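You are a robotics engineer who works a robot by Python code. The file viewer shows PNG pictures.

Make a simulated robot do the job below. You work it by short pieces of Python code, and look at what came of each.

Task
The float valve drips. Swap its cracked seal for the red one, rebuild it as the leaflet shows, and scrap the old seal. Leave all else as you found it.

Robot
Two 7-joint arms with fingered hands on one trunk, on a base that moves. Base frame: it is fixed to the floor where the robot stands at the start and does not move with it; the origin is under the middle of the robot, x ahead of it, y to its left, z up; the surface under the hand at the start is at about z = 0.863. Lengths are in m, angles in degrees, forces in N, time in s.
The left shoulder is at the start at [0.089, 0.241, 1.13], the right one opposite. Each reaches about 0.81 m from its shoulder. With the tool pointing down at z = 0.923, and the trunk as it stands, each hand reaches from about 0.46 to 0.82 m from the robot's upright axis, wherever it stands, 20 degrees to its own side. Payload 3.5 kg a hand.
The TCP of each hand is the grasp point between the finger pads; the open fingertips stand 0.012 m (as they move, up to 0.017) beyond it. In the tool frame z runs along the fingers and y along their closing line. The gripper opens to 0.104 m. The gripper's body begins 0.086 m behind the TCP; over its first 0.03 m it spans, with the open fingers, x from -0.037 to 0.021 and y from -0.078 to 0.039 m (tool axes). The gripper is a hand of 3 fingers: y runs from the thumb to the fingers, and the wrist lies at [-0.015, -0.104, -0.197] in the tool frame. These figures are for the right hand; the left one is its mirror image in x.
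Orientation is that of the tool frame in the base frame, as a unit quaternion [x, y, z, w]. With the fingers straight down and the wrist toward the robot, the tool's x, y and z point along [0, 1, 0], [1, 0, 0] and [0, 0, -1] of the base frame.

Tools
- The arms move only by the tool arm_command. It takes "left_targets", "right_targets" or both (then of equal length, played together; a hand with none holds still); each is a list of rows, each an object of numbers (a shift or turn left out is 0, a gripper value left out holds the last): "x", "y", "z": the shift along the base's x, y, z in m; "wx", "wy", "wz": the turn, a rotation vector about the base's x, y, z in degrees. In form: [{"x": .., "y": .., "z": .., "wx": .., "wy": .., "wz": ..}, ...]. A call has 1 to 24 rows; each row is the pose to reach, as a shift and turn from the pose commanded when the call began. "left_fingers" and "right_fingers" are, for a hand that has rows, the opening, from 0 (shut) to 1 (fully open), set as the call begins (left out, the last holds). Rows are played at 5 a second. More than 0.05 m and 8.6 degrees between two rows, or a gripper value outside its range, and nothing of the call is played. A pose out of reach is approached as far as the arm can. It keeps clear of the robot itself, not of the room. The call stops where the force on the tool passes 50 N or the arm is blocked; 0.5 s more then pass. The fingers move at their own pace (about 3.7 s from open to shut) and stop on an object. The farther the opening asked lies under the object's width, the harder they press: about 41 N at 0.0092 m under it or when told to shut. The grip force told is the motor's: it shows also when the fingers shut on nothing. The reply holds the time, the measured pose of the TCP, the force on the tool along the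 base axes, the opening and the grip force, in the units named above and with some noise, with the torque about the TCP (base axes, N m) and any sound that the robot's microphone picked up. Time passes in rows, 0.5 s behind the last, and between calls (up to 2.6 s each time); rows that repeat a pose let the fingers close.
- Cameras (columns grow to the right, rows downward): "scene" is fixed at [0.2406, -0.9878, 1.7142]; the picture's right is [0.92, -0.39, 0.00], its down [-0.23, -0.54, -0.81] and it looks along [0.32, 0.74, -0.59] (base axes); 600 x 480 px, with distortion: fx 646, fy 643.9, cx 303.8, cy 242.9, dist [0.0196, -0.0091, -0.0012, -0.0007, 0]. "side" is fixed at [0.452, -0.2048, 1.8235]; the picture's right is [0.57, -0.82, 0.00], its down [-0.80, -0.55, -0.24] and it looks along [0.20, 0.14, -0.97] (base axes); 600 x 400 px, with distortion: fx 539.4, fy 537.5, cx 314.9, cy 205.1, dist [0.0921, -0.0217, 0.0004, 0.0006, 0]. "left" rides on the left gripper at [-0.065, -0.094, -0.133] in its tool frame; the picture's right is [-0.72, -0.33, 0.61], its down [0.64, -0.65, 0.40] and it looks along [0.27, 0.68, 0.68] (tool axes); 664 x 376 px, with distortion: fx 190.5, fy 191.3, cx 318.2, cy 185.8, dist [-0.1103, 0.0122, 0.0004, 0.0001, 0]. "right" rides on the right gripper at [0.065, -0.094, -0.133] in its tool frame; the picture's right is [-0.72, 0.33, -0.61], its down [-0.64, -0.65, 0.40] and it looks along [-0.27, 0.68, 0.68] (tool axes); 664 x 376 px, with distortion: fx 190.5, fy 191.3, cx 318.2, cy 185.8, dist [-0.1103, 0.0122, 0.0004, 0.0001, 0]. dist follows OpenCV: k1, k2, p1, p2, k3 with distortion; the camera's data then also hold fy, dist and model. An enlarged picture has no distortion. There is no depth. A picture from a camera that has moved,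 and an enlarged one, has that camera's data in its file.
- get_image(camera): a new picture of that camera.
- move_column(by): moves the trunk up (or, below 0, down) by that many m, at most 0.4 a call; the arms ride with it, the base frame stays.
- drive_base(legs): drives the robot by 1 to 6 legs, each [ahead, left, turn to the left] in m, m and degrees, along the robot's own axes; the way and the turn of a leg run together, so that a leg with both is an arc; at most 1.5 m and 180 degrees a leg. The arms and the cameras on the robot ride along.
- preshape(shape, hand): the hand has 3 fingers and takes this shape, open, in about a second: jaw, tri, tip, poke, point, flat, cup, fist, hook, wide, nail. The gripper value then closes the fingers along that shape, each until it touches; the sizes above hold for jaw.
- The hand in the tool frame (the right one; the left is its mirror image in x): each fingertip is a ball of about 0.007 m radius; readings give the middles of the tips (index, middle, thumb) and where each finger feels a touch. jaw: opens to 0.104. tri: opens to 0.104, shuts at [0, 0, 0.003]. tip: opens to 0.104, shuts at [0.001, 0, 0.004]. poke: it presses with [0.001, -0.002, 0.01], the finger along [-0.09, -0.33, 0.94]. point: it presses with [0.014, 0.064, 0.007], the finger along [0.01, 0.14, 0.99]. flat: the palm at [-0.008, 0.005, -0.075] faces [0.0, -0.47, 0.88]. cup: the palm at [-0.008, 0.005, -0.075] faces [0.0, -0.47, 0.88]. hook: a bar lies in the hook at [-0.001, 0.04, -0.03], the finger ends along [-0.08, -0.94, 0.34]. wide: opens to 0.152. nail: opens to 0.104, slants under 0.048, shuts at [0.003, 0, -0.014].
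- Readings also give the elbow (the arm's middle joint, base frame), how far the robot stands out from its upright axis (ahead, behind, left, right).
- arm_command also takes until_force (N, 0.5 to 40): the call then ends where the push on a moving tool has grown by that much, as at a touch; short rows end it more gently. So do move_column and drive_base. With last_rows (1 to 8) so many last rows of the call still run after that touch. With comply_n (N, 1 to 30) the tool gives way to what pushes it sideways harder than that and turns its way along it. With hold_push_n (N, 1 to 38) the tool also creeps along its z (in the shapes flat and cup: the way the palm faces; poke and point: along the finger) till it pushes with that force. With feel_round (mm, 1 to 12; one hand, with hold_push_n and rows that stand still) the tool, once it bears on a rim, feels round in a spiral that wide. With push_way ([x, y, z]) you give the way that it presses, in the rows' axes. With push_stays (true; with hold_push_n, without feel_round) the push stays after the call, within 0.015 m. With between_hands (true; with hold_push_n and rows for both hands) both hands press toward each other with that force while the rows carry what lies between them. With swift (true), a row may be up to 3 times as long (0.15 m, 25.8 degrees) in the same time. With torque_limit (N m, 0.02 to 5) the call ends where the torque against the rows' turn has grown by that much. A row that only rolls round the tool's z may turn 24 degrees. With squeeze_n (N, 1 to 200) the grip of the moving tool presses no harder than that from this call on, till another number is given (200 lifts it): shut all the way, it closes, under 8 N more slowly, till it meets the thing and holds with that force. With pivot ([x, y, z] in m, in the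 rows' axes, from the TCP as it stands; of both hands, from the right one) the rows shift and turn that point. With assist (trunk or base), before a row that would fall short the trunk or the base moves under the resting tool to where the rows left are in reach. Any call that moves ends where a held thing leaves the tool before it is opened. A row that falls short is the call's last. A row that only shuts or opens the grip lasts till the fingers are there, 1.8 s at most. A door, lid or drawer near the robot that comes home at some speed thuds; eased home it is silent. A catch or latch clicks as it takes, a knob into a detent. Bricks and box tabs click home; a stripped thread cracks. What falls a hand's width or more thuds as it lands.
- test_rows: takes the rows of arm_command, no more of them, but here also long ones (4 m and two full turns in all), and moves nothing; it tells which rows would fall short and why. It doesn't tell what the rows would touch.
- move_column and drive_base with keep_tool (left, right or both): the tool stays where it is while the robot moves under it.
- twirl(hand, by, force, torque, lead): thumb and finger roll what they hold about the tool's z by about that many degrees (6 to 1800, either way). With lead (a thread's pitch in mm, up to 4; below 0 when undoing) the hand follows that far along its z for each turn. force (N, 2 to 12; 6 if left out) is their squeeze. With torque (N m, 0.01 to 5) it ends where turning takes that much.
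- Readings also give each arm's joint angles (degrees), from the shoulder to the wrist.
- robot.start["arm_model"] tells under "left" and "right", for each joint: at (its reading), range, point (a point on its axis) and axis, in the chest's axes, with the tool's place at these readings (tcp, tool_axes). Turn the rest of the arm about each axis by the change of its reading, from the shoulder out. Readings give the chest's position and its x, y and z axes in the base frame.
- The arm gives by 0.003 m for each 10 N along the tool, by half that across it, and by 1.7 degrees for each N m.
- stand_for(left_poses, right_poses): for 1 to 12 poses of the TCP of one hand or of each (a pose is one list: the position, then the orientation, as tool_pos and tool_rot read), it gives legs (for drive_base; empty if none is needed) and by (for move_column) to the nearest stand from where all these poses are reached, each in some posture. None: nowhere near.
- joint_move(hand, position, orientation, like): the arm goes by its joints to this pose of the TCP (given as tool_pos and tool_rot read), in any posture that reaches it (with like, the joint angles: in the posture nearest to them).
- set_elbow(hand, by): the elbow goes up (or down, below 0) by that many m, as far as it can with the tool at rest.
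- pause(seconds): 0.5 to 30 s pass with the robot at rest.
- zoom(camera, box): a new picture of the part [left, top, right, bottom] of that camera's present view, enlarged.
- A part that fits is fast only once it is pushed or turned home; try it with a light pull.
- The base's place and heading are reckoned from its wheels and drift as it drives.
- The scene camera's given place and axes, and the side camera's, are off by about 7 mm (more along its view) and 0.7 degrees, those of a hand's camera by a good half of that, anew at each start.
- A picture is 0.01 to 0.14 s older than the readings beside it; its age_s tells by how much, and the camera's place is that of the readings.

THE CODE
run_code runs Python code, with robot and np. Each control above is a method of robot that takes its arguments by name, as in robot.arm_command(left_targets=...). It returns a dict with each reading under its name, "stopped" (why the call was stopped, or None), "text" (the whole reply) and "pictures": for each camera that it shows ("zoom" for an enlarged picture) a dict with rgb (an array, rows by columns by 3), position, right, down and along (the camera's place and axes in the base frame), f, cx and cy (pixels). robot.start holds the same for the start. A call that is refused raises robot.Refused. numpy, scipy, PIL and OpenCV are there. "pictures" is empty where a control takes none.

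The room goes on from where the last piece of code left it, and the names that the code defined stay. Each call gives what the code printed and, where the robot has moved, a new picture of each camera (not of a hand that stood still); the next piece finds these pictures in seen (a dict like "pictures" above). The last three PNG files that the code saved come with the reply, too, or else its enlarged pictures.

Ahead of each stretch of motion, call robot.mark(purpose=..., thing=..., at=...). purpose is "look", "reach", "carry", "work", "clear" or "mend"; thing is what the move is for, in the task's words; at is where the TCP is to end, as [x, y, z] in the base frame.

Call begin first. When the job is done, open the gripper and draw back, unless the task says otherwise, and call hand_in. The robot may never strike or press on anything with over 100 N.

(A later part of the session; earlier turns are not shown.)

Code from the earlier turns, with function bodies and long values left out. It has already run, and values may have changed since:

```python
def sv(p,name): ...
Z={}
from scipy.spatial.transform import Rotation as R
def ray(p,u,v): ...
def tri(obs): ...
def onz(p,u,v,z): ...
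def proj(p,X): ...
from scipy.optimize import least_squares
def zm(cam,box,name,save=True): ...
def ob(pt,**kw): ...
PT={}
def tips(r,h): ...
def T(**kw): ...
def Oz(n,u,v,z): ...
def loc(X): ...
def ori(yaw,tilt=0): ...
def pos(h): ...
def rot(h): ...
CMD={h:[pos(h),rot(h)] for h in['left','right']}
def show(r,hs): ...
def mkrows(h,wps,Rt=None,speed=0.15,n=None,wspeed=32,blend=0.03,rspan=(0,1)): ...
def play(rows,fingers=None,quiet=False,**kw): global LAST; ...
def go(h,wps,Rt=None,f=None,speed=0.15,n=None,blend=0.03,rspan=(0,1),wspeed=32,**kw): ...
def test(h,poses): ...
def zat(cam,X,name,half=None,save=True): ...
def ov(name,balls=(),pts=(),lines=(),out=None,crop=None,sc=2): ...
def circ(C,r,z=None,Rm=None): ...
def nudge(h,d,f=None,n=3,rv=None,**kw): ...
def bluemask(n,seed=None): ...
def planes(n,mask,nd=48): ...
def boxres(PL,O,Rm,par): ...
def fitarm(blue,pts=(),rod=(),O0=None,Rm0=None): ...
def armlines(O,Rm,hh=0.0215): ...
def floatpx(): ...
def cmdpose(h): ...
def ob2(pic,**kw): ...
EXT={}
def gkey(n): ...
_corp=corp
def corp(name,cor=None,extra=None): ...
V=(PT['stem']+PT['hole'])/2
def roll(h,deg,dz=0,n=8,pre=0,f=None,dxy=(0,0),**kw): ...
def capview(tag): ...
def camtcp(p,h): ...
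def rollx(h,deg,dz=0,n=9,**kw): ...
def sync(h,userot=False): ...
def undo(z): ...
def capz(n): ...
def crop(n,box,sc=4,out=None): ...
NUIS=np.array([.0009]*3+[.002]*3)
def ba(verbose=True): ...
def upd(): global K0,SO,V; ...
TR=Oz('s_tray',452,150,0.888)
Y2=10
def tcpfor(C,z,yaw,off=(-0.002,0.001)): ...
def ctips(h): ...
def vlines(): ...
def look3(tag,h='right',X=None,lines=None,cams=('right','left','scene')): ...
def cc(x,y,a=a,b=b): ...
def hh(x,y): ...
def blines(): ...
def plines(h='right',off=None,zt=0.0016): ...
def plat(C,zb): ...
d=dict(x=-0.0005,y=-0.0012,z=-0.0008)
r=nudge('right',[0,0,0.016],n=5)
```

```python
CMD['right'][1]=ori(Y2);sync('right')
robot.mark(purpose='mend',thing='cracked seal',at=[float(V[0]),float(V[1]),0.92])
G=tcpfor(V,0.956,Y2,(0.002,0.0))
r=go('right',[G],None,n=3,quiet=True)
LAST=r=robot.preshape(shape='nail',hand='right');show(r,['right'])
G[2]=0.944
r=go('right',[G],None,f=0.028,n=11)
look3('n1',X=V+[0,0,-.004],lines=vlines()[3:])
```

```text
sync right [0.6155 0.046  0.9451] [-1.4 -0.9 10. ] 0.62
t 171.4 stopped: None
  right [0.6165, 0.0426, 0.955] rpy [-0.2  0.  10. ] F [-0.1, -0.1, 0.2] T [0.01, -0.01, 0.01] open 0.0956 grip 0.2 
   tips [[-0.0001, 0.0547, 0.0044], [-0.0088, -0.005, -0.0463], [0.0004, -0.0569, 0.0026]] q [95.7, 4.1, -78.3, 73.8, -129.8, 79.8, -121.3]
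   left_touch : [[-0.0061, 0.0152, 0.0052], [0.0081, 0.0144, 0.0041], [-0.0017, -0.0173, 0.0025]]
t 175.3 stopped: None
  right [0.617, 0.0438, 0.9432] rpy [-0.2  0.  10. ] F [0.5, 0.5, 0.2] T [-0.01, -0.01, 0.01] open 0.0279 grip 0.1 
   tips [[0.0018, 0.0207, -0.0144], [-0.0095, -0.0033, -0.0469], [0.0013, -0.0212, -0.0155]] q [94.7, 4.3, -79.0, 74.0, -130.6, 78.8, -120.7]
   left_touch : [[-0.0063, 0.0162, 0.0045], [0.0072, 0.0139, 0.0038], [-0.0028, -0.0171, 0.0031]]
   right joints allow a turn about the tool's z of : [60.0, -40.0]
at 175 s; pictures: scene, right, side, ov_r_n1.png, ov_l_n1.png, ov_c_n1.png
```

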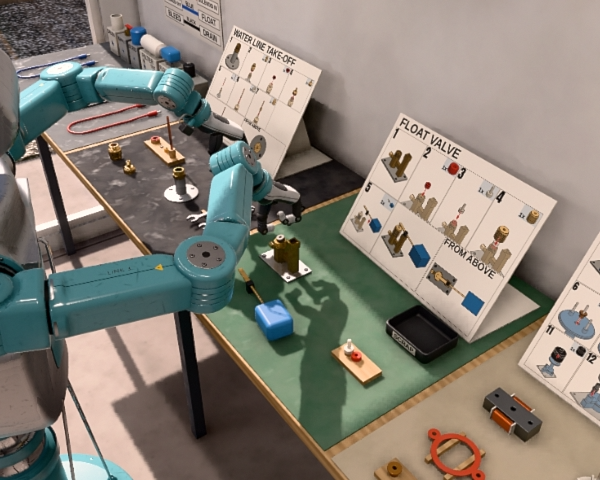

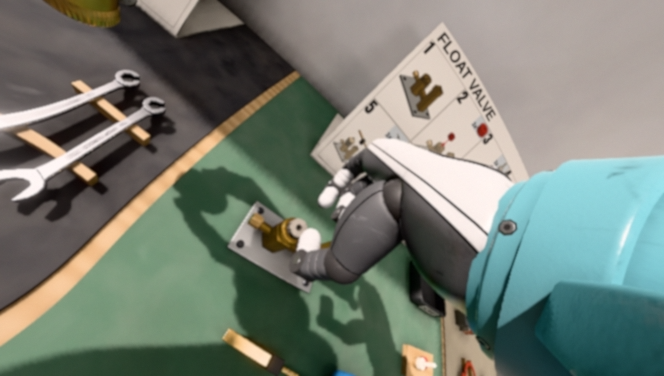

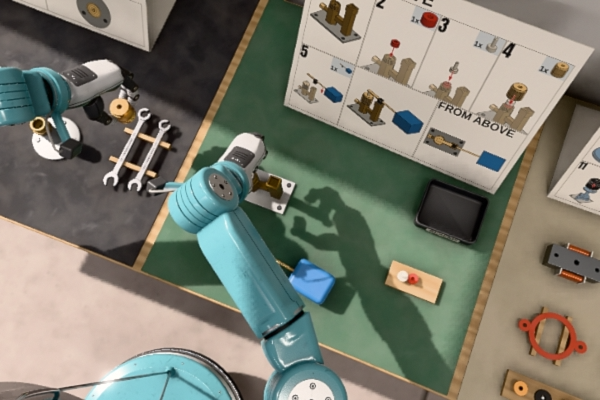

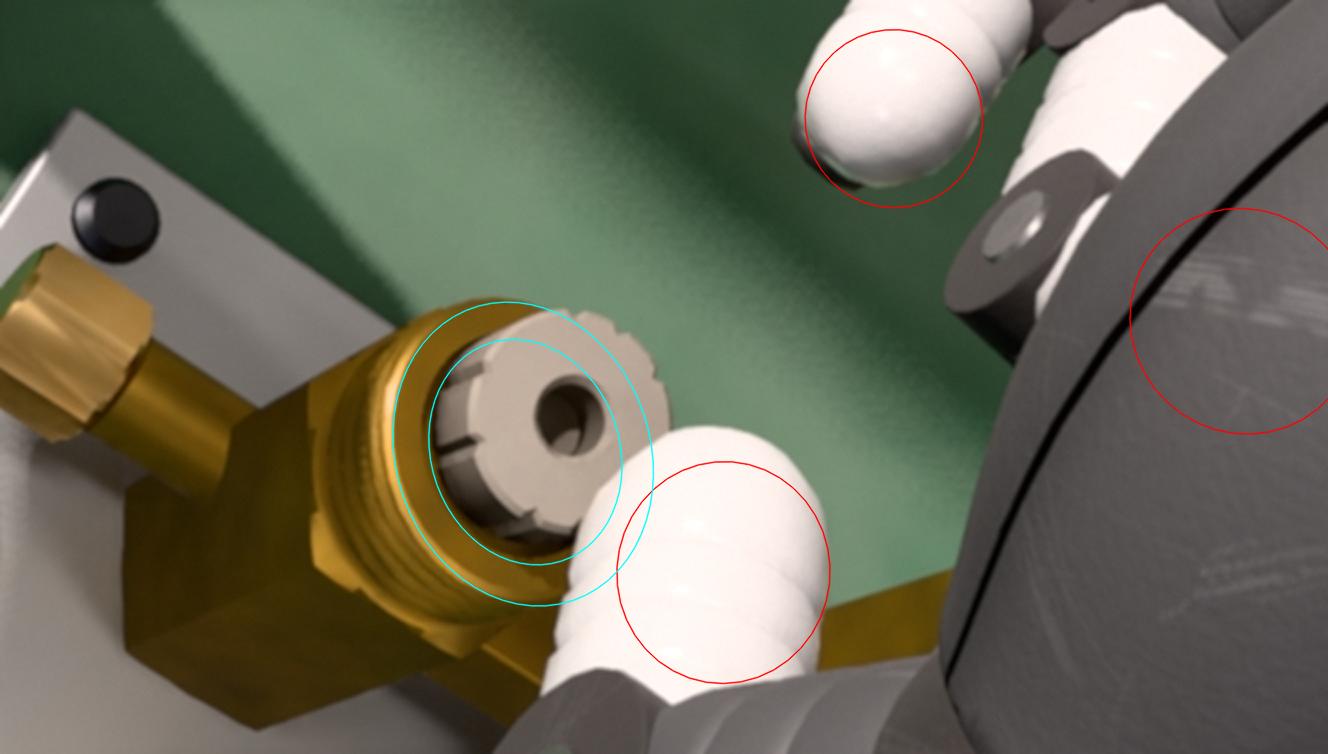

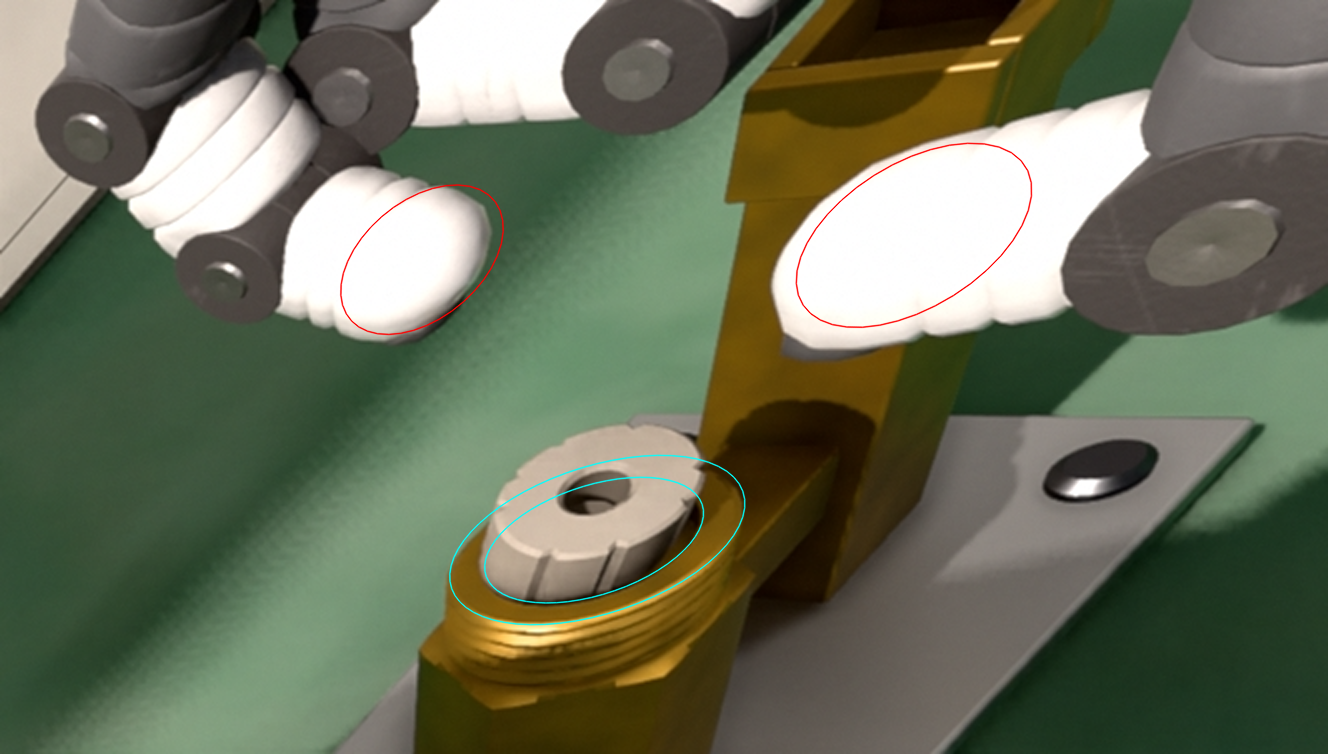

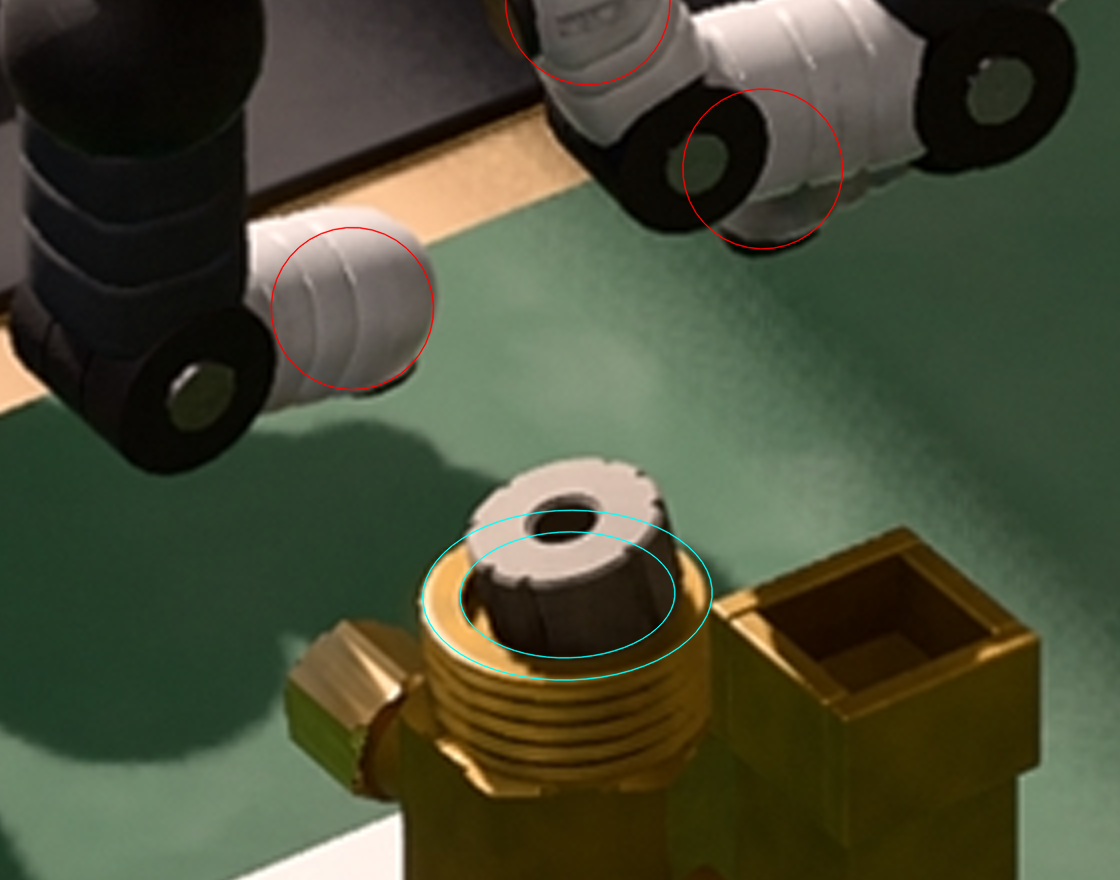

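```python
def reg(n,pts):
    g=gkey(n)
    def f(x):
        p=_corp(n,None,x);return np.concatenate([(proj(p,PT[k] if isinstance(k,str) else k)-v)/0.7 for k,v in pts]+[x/(NUIS*1.5)])
    s=least_squares(f,np.zeros(6),x_scale=.001);EXT[g]=s.x;print('reg',n,(s.x[:3]*1000).round(1),np.degrees(s.x[3:]).round(2),(s.fun[:-6]*.7).round(1))
def ccf(n,X):
    q=proj(corp(n),X).astype(int);H,W=Z[n]['rgb'].shape[:2];a=int(np.clip(q[0]-140,0,W-280));b=int(np.clip(q[1]-110,0,H-220))
    return lambda x,y:(a+(x+.5)/4-.5,b+(y+.5)/4-.5)
def fitcircle(edge,cen,C0,rad):
    def f(x):
        C=C0+x[:3];N=R.from_rotvec([x[3],x[4],0]).apply([0,0,1]);r=[]
        for n,q in edge:
            o,d=ray(corp(n),*q);X=o+d*((C-o)@N)/(d@N);r.append((np.linalg.norm(X-C)-rad)*1000)
        for n,q in cen:
            o,d=ray(corp(n),*q);r+=list(np.cross(C-o,d)*1000)
        return np.array(r)
    s=least_squares(f,np.zeros(5),x_scale=[.001]*3+[.1]*2);N=R.from_rotvec([s.x[3],s.x[4],0]).apply([0,0,1])
    print('centre',C0+s.x[:3],'tilt',np.degrees(np.arccos(N[2])).round(1),'leans to az',np.degrees(np.arctan2(N[1],N[0])).round(0),s.fun.round(1));return C0+s.x[:3],N
reg('r_n1',[('sc4',hh(120,217)),('p4',hh(76,108))]);reg('l_n1',[('sc2',hh(1102,466)),('p2',hh(1252,421)),('so4',hh(748,89))])
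cq=ccf('c_n1',V+[0,0,-.004])
edge=[('c_n1',cq(*q)) for q in[(470,535),(500,487),(560,461),(620,463),(660,497),(640,542),(580,577),(510,579)]]+[('r_n1',hh(*q)) for q in[(466,400),(505,327),(660,385),(670,425),(490,488),(560,538)]]+[('l_n1',hh(*q)) for q in[(495,515),(540,455),(660,425),(702,460),(650,530),(570,560)]]
SC,SN=fitcircle(edge,[('c_n1',cq(564,518)),('r_n1',hh(569,416)),('l_n1',hh(596,492))],np.array([V[0],V[1],.928]),.0088)
crop('c_n1',[150,150,350,290],6)
```

```text
reg r_n1 [-0.1  0.6  0.1] [-0.05  0.01  0.02] [-0.5 -0.   0.5  0.1]
reg l_n1 [ 0.9 -0.3  0.2] [ 0.03  0.03 -0.06] [-0.  -0.4 -0.1  0.1  0.1  0.2]
centre [0.617  0.0461 0.928 ] tilt 11.9 leans to az 163.0 [-0.6 -0.1  0.2  0.1  0.2  0.1  0.1 -0.3  0.5  0.4 -0.4 -0.1  0.5  1.
  0.  -0.   0.4  0.1 -0.7 -0.   0.2 -0.3 -0.2  0.2  0.3  0.1 -0.1 -0.1
 -0. ]
at 175 s; pictures: cr_c_n1.png
```

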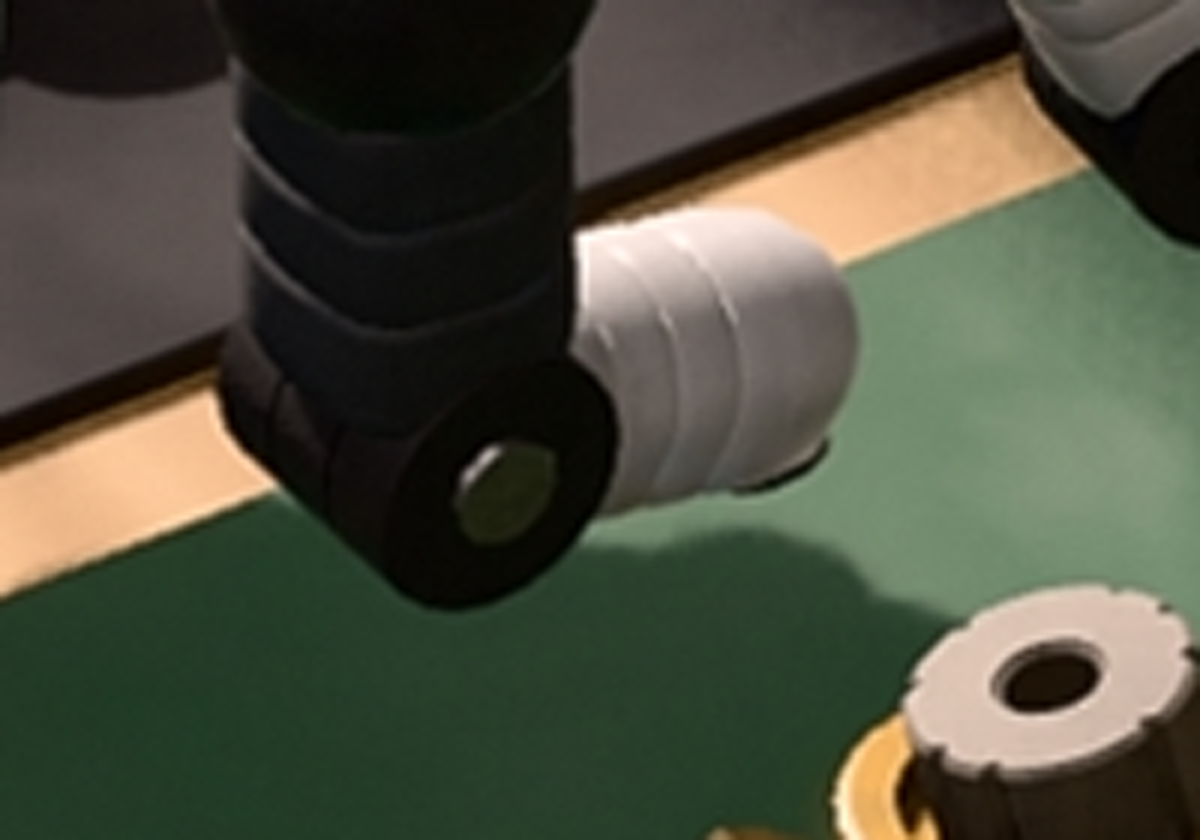

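```python
Y3=38
G=tcpfor([0.6172,0.046],0.9130,Y3,(0.0018,0.0))
r=go('right',[G],ori(Y3),f=0.0245,n=8)
look3('n2',X=V+[0,0,-.008],lines=vlines()[3:])
```

```text
t 177.4 stopped: None
  right [0.6194, 0.0442, 0.9107] rpy [-0.3  0.  37.8] F [-0.3, 0.0, -0.3] T [0.0, -0.01, 0.0] open 0.0243 grip 0.0 
   tips [[0.0019, 0.02, -0.0137], [-0.0095, -0.0033, -0.0469], [0.0016, -0.02, -0.0149]] q [90.8, 9.2, -78.4, 72.1, -118.3, 62.4, -153.8]
   left_touch : [[-0.0056, 0.0159, 0.0044], [0.0072, 0.014, 0.0041], [-0.0018, -0.0159, 0.0037]]
   right joints allow a turn about the tool's z of : [80.0, -10.0]
at 177 s; pictures: scene, right, side, ov_r_n2.png, ov_l_n2.png, ov_c_n2.png
```

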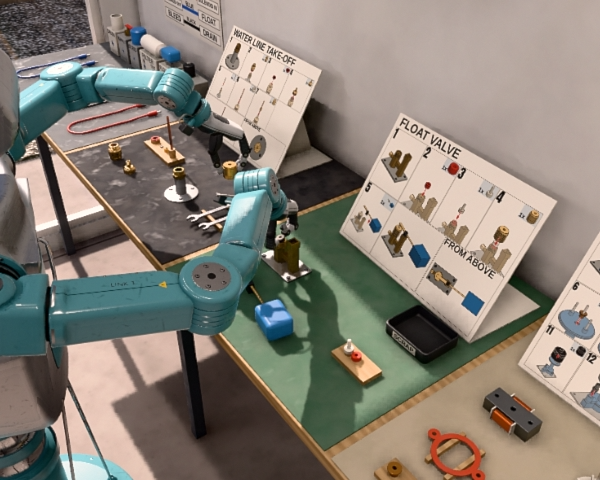

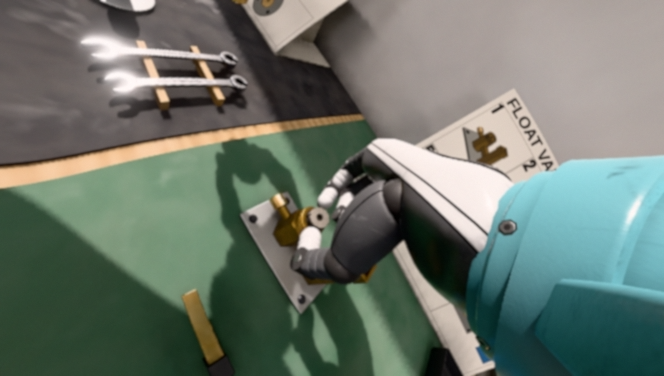

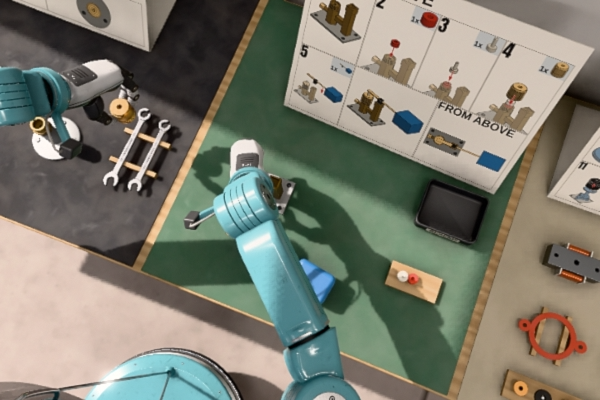

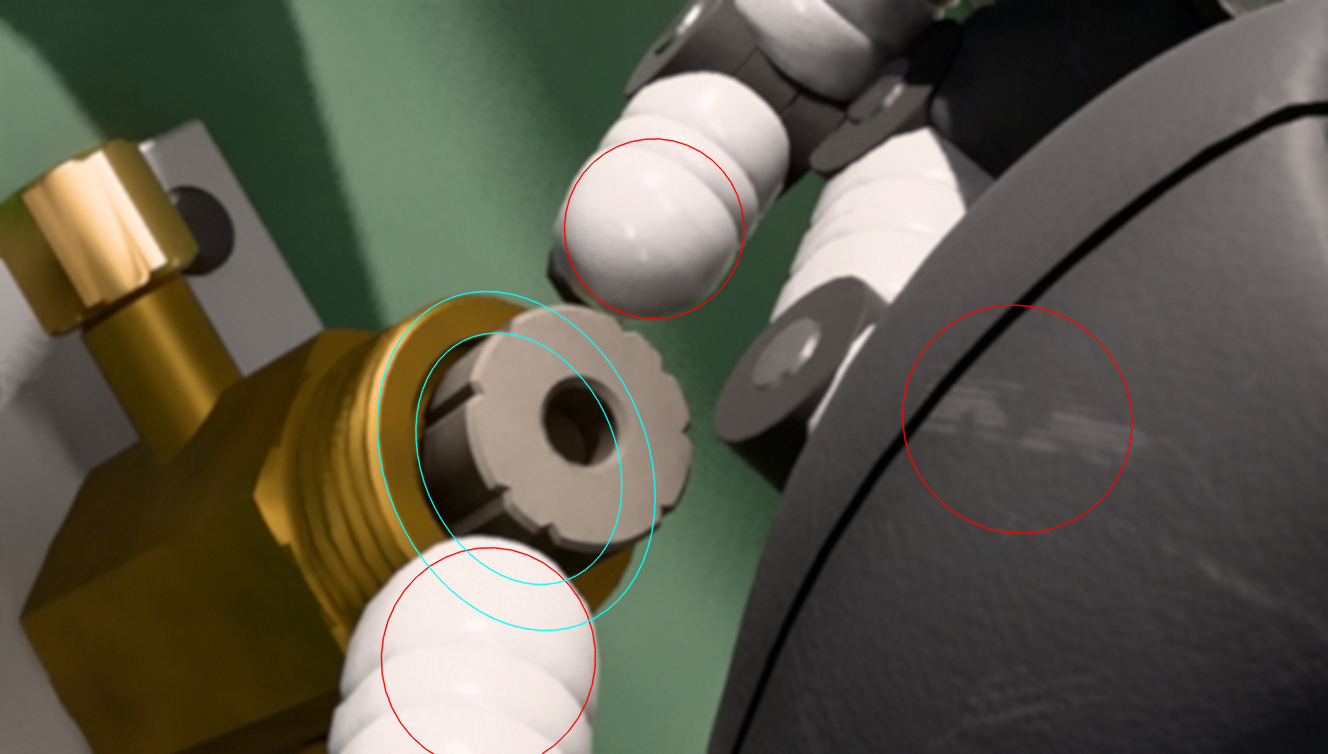

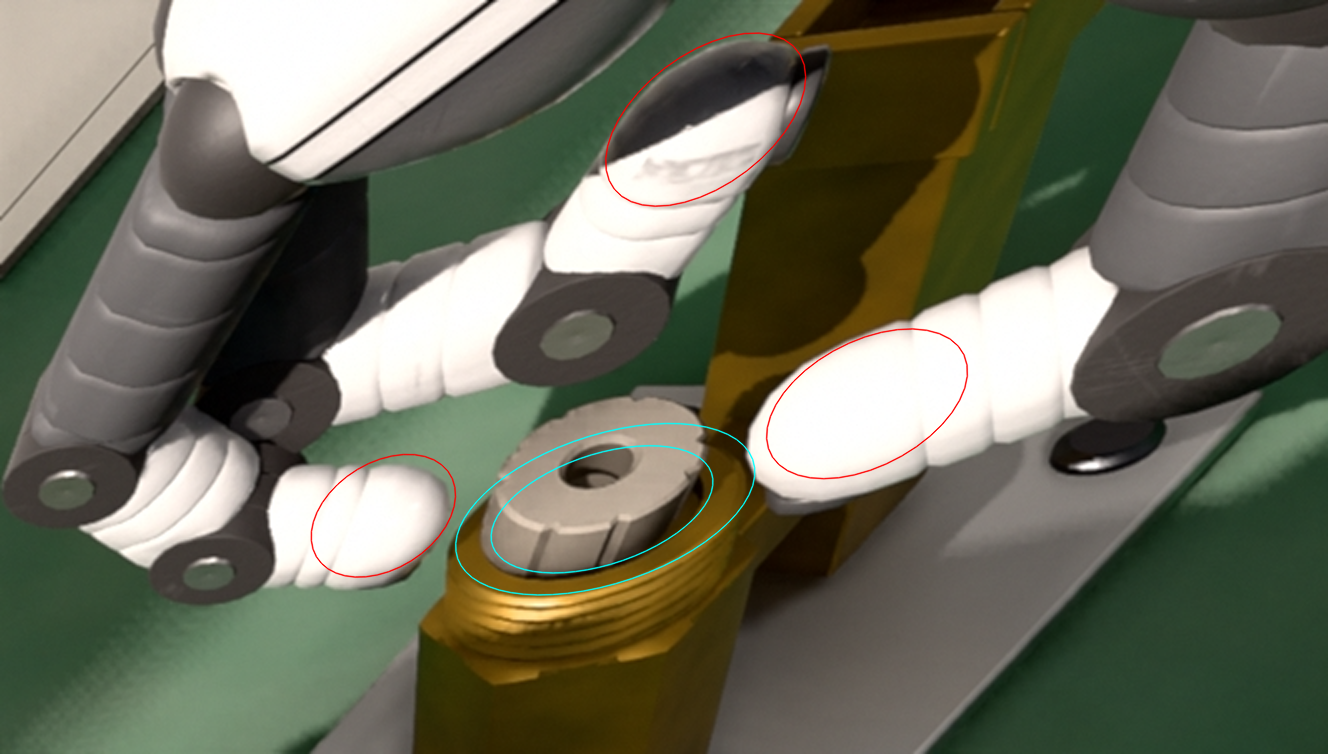

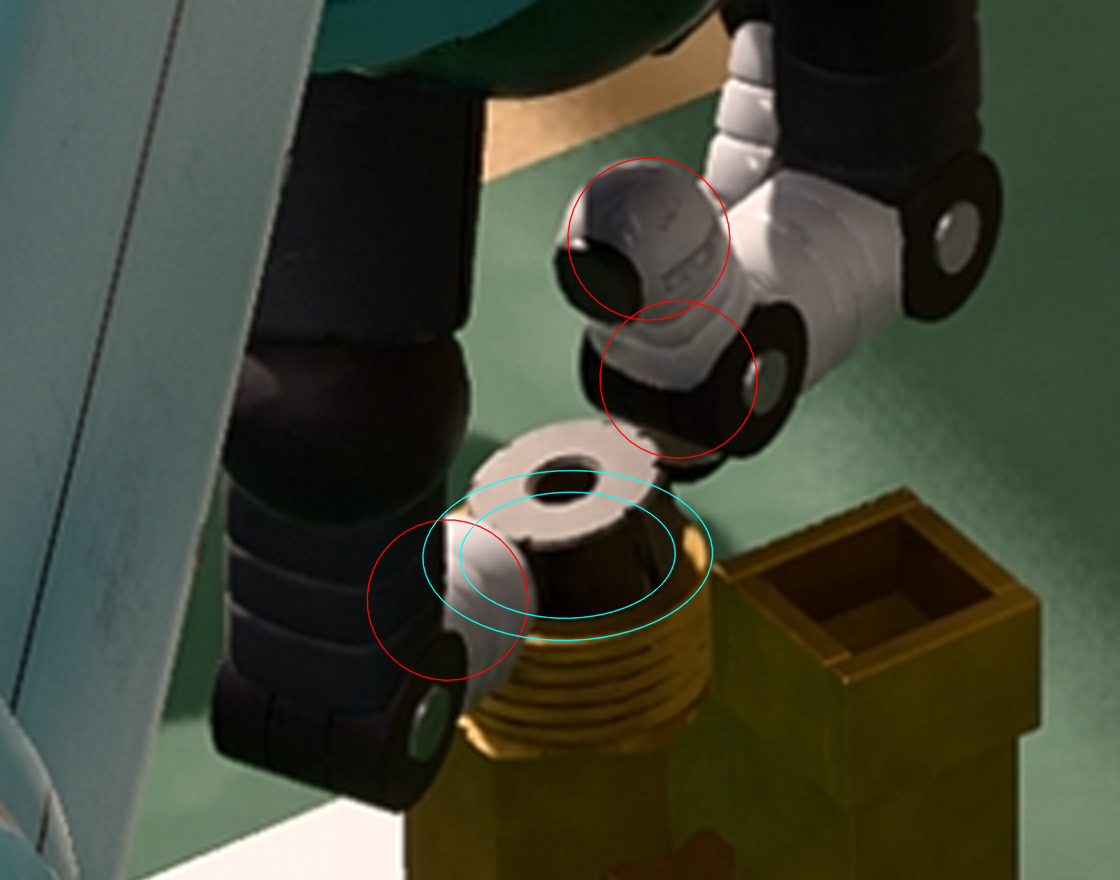

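```python
reg('r_n2',[(SC,hh(582,421)),('p4',hh(200,119))]);reg('l_n2',[(SC,hh(597,466)),('p2',hh(1261,391)),('so1',hh(1030,9))])
cq=ccf('c_n2',V+[0,0,-.008])
def tool(X,h='right'): return CMD[h][1].inv().apply(np.array(X)-CMD[h][0])
x=T(r_n2=hh(562,297),l_n2=hh(413,574),c_n2=cq(680,481));print('index nail',x,tool(x[0]))
x=T(r_n2=hh(648,232),l_n2=hh(378,528));print('index ball',x,tool(x[0]))
def onplane(n,q,P0,N):
    o,d=ray(corp(n),*q);return o+d*((P0-o)@N)/(d@N)
xa=CMD['right'][1].apply([1,0,0])
for q in[(772,510),(800,514),(415,572),(752,450),(448,510)]:
    X=onplane('l_n2',hh(*q),SC,xa);print(q,X,tool(X))
crop('l_n2',[160,170,460,330],4);crop('r_n2',[180,60,400,300],4)
```

```text
reg r_n2 [ 0.1 -0.2  0.2] [-0.08 -0.06 -0.08] [ 0.1 -0.2 -0.2  0.3]
reg l_n2 [ 3.  -3.2  5.3] [-0.37  0.65 -0.07] [ 1.1 -2.4  1.5  0.2 -2.   1.7]
index nail (array([0.6307, 0.0563, 0.9165]), [0.4, 1.6, 1.6]) [ 0.0016  0.017  -0.0035]
index ball (array([0.6322, 0.0585, 0.9258]), [0.6, 0.6]) [ 0.0024  0.0195 -0.0128]
(772, 510) [0.605  0.0367 0.9156] [ 0.002  -0.0153 -0.0026]
(800, 514) [0.6032 0.0353 0.9142] [ 0.002  -0.0177 -0.0012]
(415, 572) [0.6293 0.0556 0.9159] [ 0.002   0.0155 -0.0029]
(752, 450) [0.6073 0.0385 0.9251] [ 0.002  -0.0124 -0.0121]
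(448, 510) [0.6272 0.054  0.9252] [ 0.002   0.0128 -0.0122]
at 177 s; pictures: cr_l_n2.png, cr_r_n2.png
```

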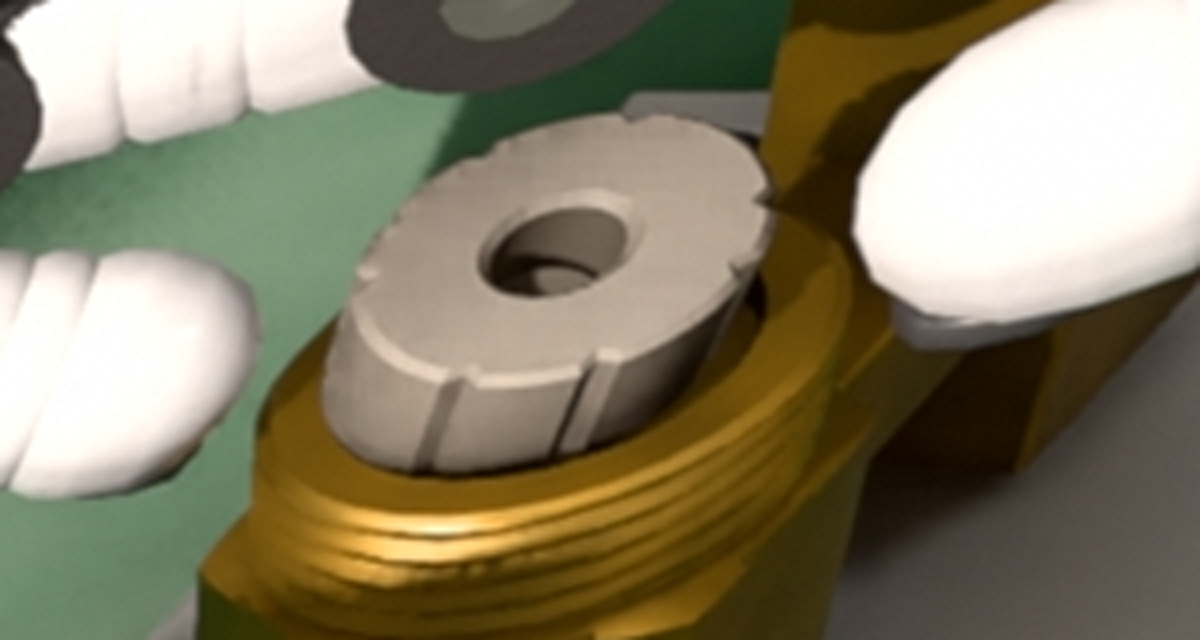

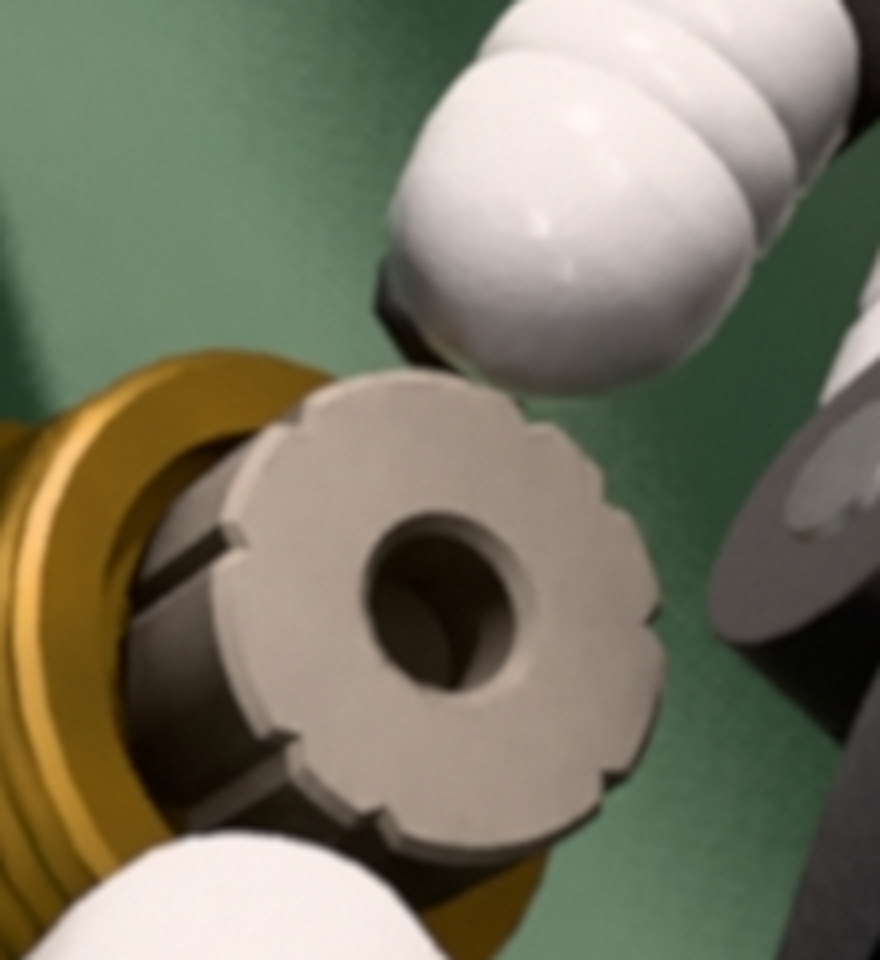

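```python
r=play({'right':[dict(z=0.0016)]*4},{'right':0},squeeze_n=5)
look3('n3',X=V+[0,0,-.008],lines=vlines()[3:])
```

```text
t 178.7 stopped: None
  right [0.6181, 0.0441, 0.9132] rpy [-0.3  0.  37.8] F [0.2, 0.5, -1.1] T [0.01, 0.01, 0.0] open 0.0125 grip 4.9 
   tips [[0.0026, 0.0118, -0.0134], [-0.0087, -0.0039, -0.0519], [0.0034, -0.0149, -0.0145]] q [91.0, 9.2, -78.4, 72.2, -118.3, 62.7, -153.6]
   left_mean force : [-0.19, -0.07, -1.37]
   left_touch : [[-0.0058, 0.0166, 0.0044], [0.0062, 0.0138, 0.0039], [-0.0018, -0.0179, 0.0023]]
   right_mean force : [0.18, 0.24, 0.01]
   right_touch : [[0.0016, 0.0081, -0.0082], None, [0.0022, -0.0097, -0.0118]]
   right joints allow a turn about the tool's z of : [80.0, -10.0]
at 179 s; pictures: scene, right, side, ov_r_n3.png, ov_l_n3.png, ov_c_n3.png
```

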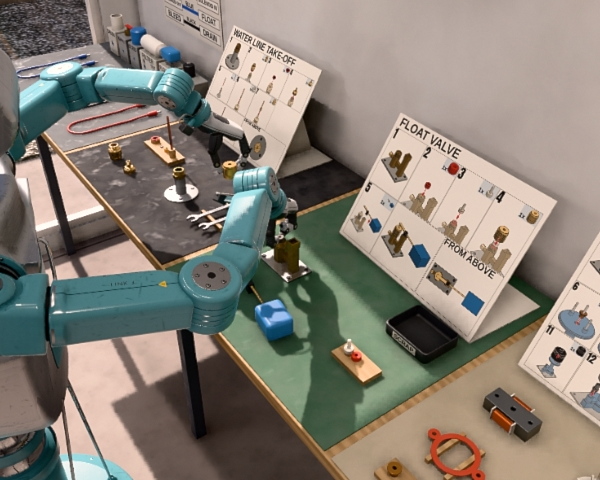

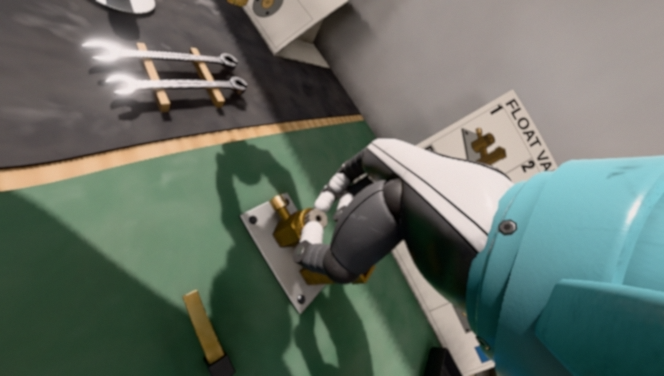

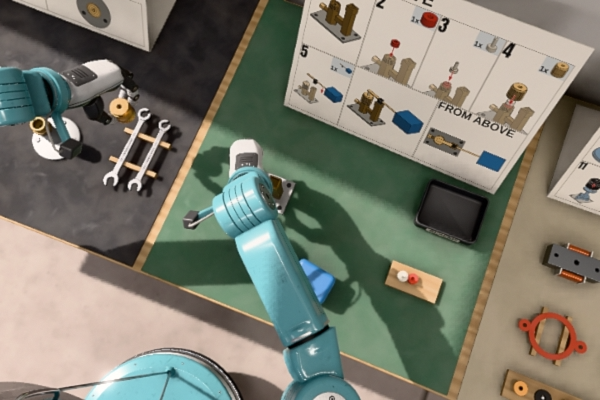

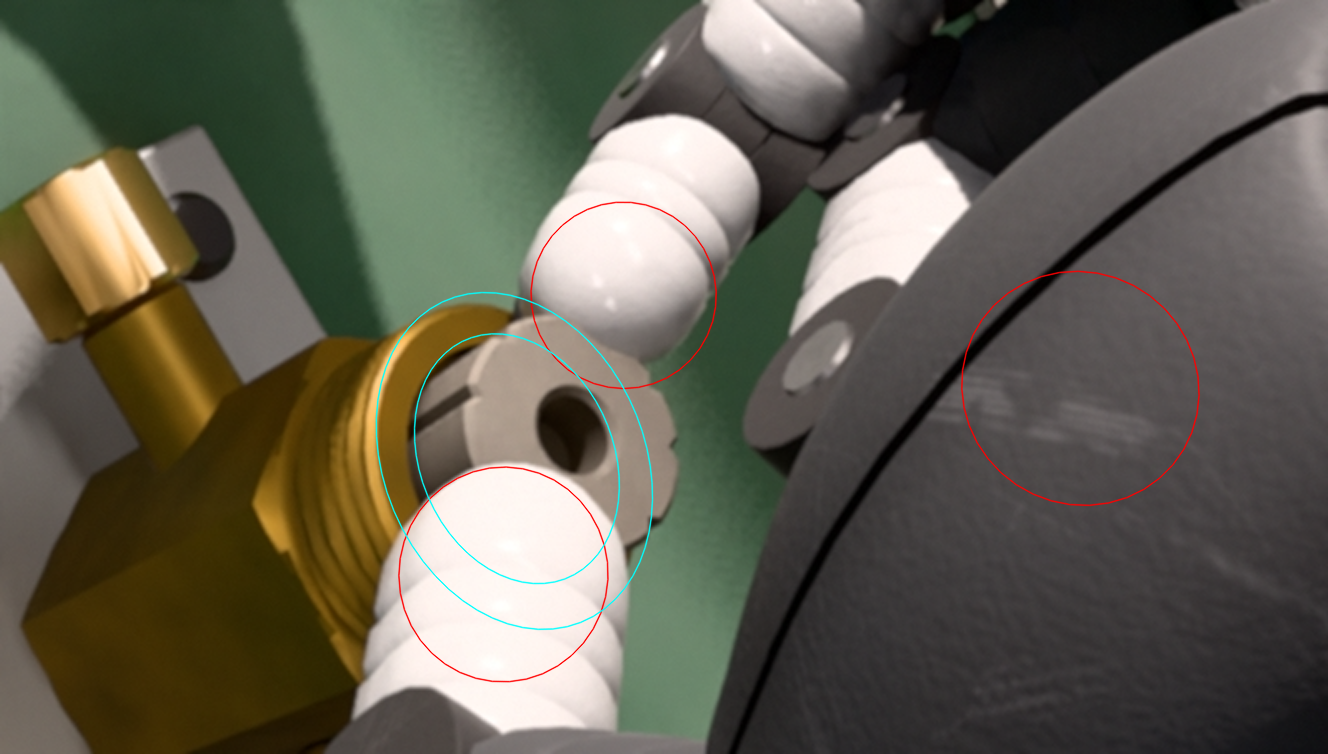

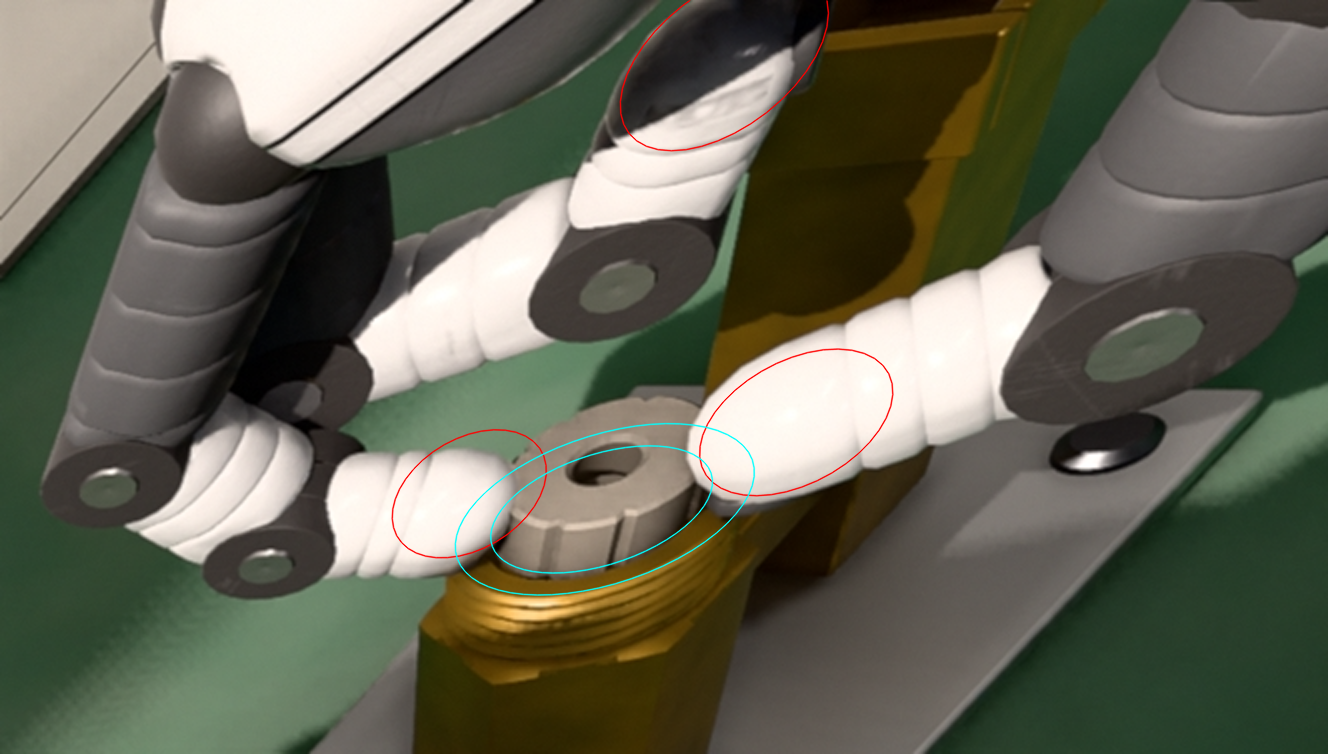

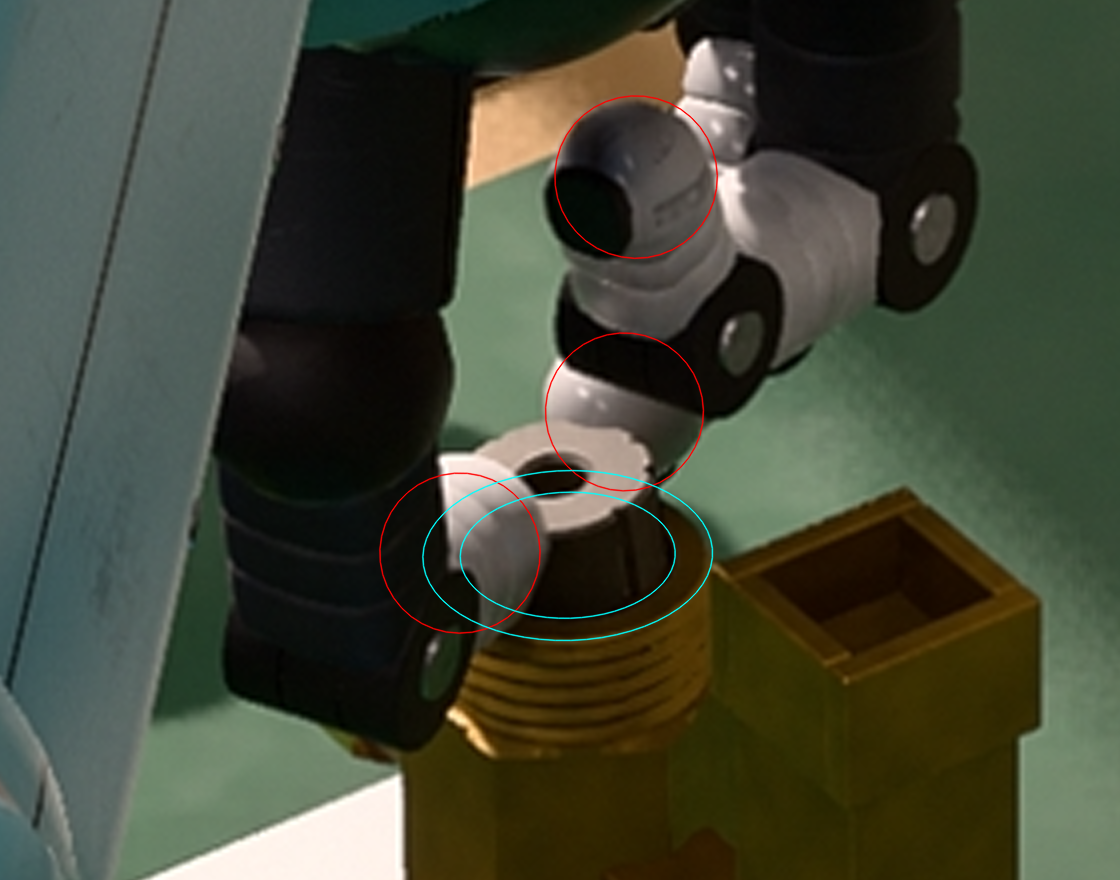

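```python
robot.mark(purpose='carry',thing='cracked seal',at=[float(TR[0]-.012),float(TR[1]),0.875])
r=nudge('right',[0,0,0.018],n=5)
look3('n4',X=V+[0,0,-.002],lines=vlines()[3:])
c=CMD['right'][0]
test('right',[(c+[0,0,.04],ori(Y3)),([TR[0]-.005,TR[1],.95],ori(-5,8)),([TR[0]-.005,TR[1],.885],ori(-5,8))])
test('right',[(c+[0,0,.04],ori(Y3)),([TR[0]-.005,TR[1],.95],ori(-40,0)),([TR[0]-.005,TR[1],.875],ori(-40,0))])
```

```text
t 180.0 stopped: None
  right [0.6182, 0.0441, 0.9316] rpy [-0.3  0.  37.8] F [-0.1, 0.1, 0.0] T [0.05, -0.02, -0.02] open 0.0121 grip 5.5 
   tips [[0.0026, 0.0118, -0.0134], [-0.0087, -0.0029, -0.0576], [0.0034, -0.0149, -0.0145]] q [92.8, 9.2, -77.6, 72.6, -116.9, 64.3, -153.7]
   left_touch : [[-0.0059, 0.0159, 0.0053], [0.0079, 0.014, 0.0039], [-0.0025, -0.0171, 0.003]]
   right_touch : [[0.0001, 0.0079, -0.0086], None, [0.0019, -0.0098, -0.0123]]
   right joints allow a turn about the tool's z of : [80.0, -10.0]
every row is in reach
right fingertips at the last pose, as now bent (base frame): [[0.778, -0.273, 0.9], [0.755, -0.283, 0.941], [0.75, -0.271, 0.898]]
right hand would fall short: row 2, 3 (row 2: the arm is stretched; short by 0.01 m and 2.0 degrees; the last pose is in reach with the trunk moved by -0.15 m; with assist the robot looks for a place from which the rows are in reach)
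right fingertips at the last pose, as now bent (base frame): [[0.779, -0.281, 0.888], [0.759, -0.28, 0.932], [0.757, -0.263, 0.89]]
at 180 s; pictures: scene, right, side, ov_r_n4.png, ov_l_n4.png, ov_c_n4.png
```

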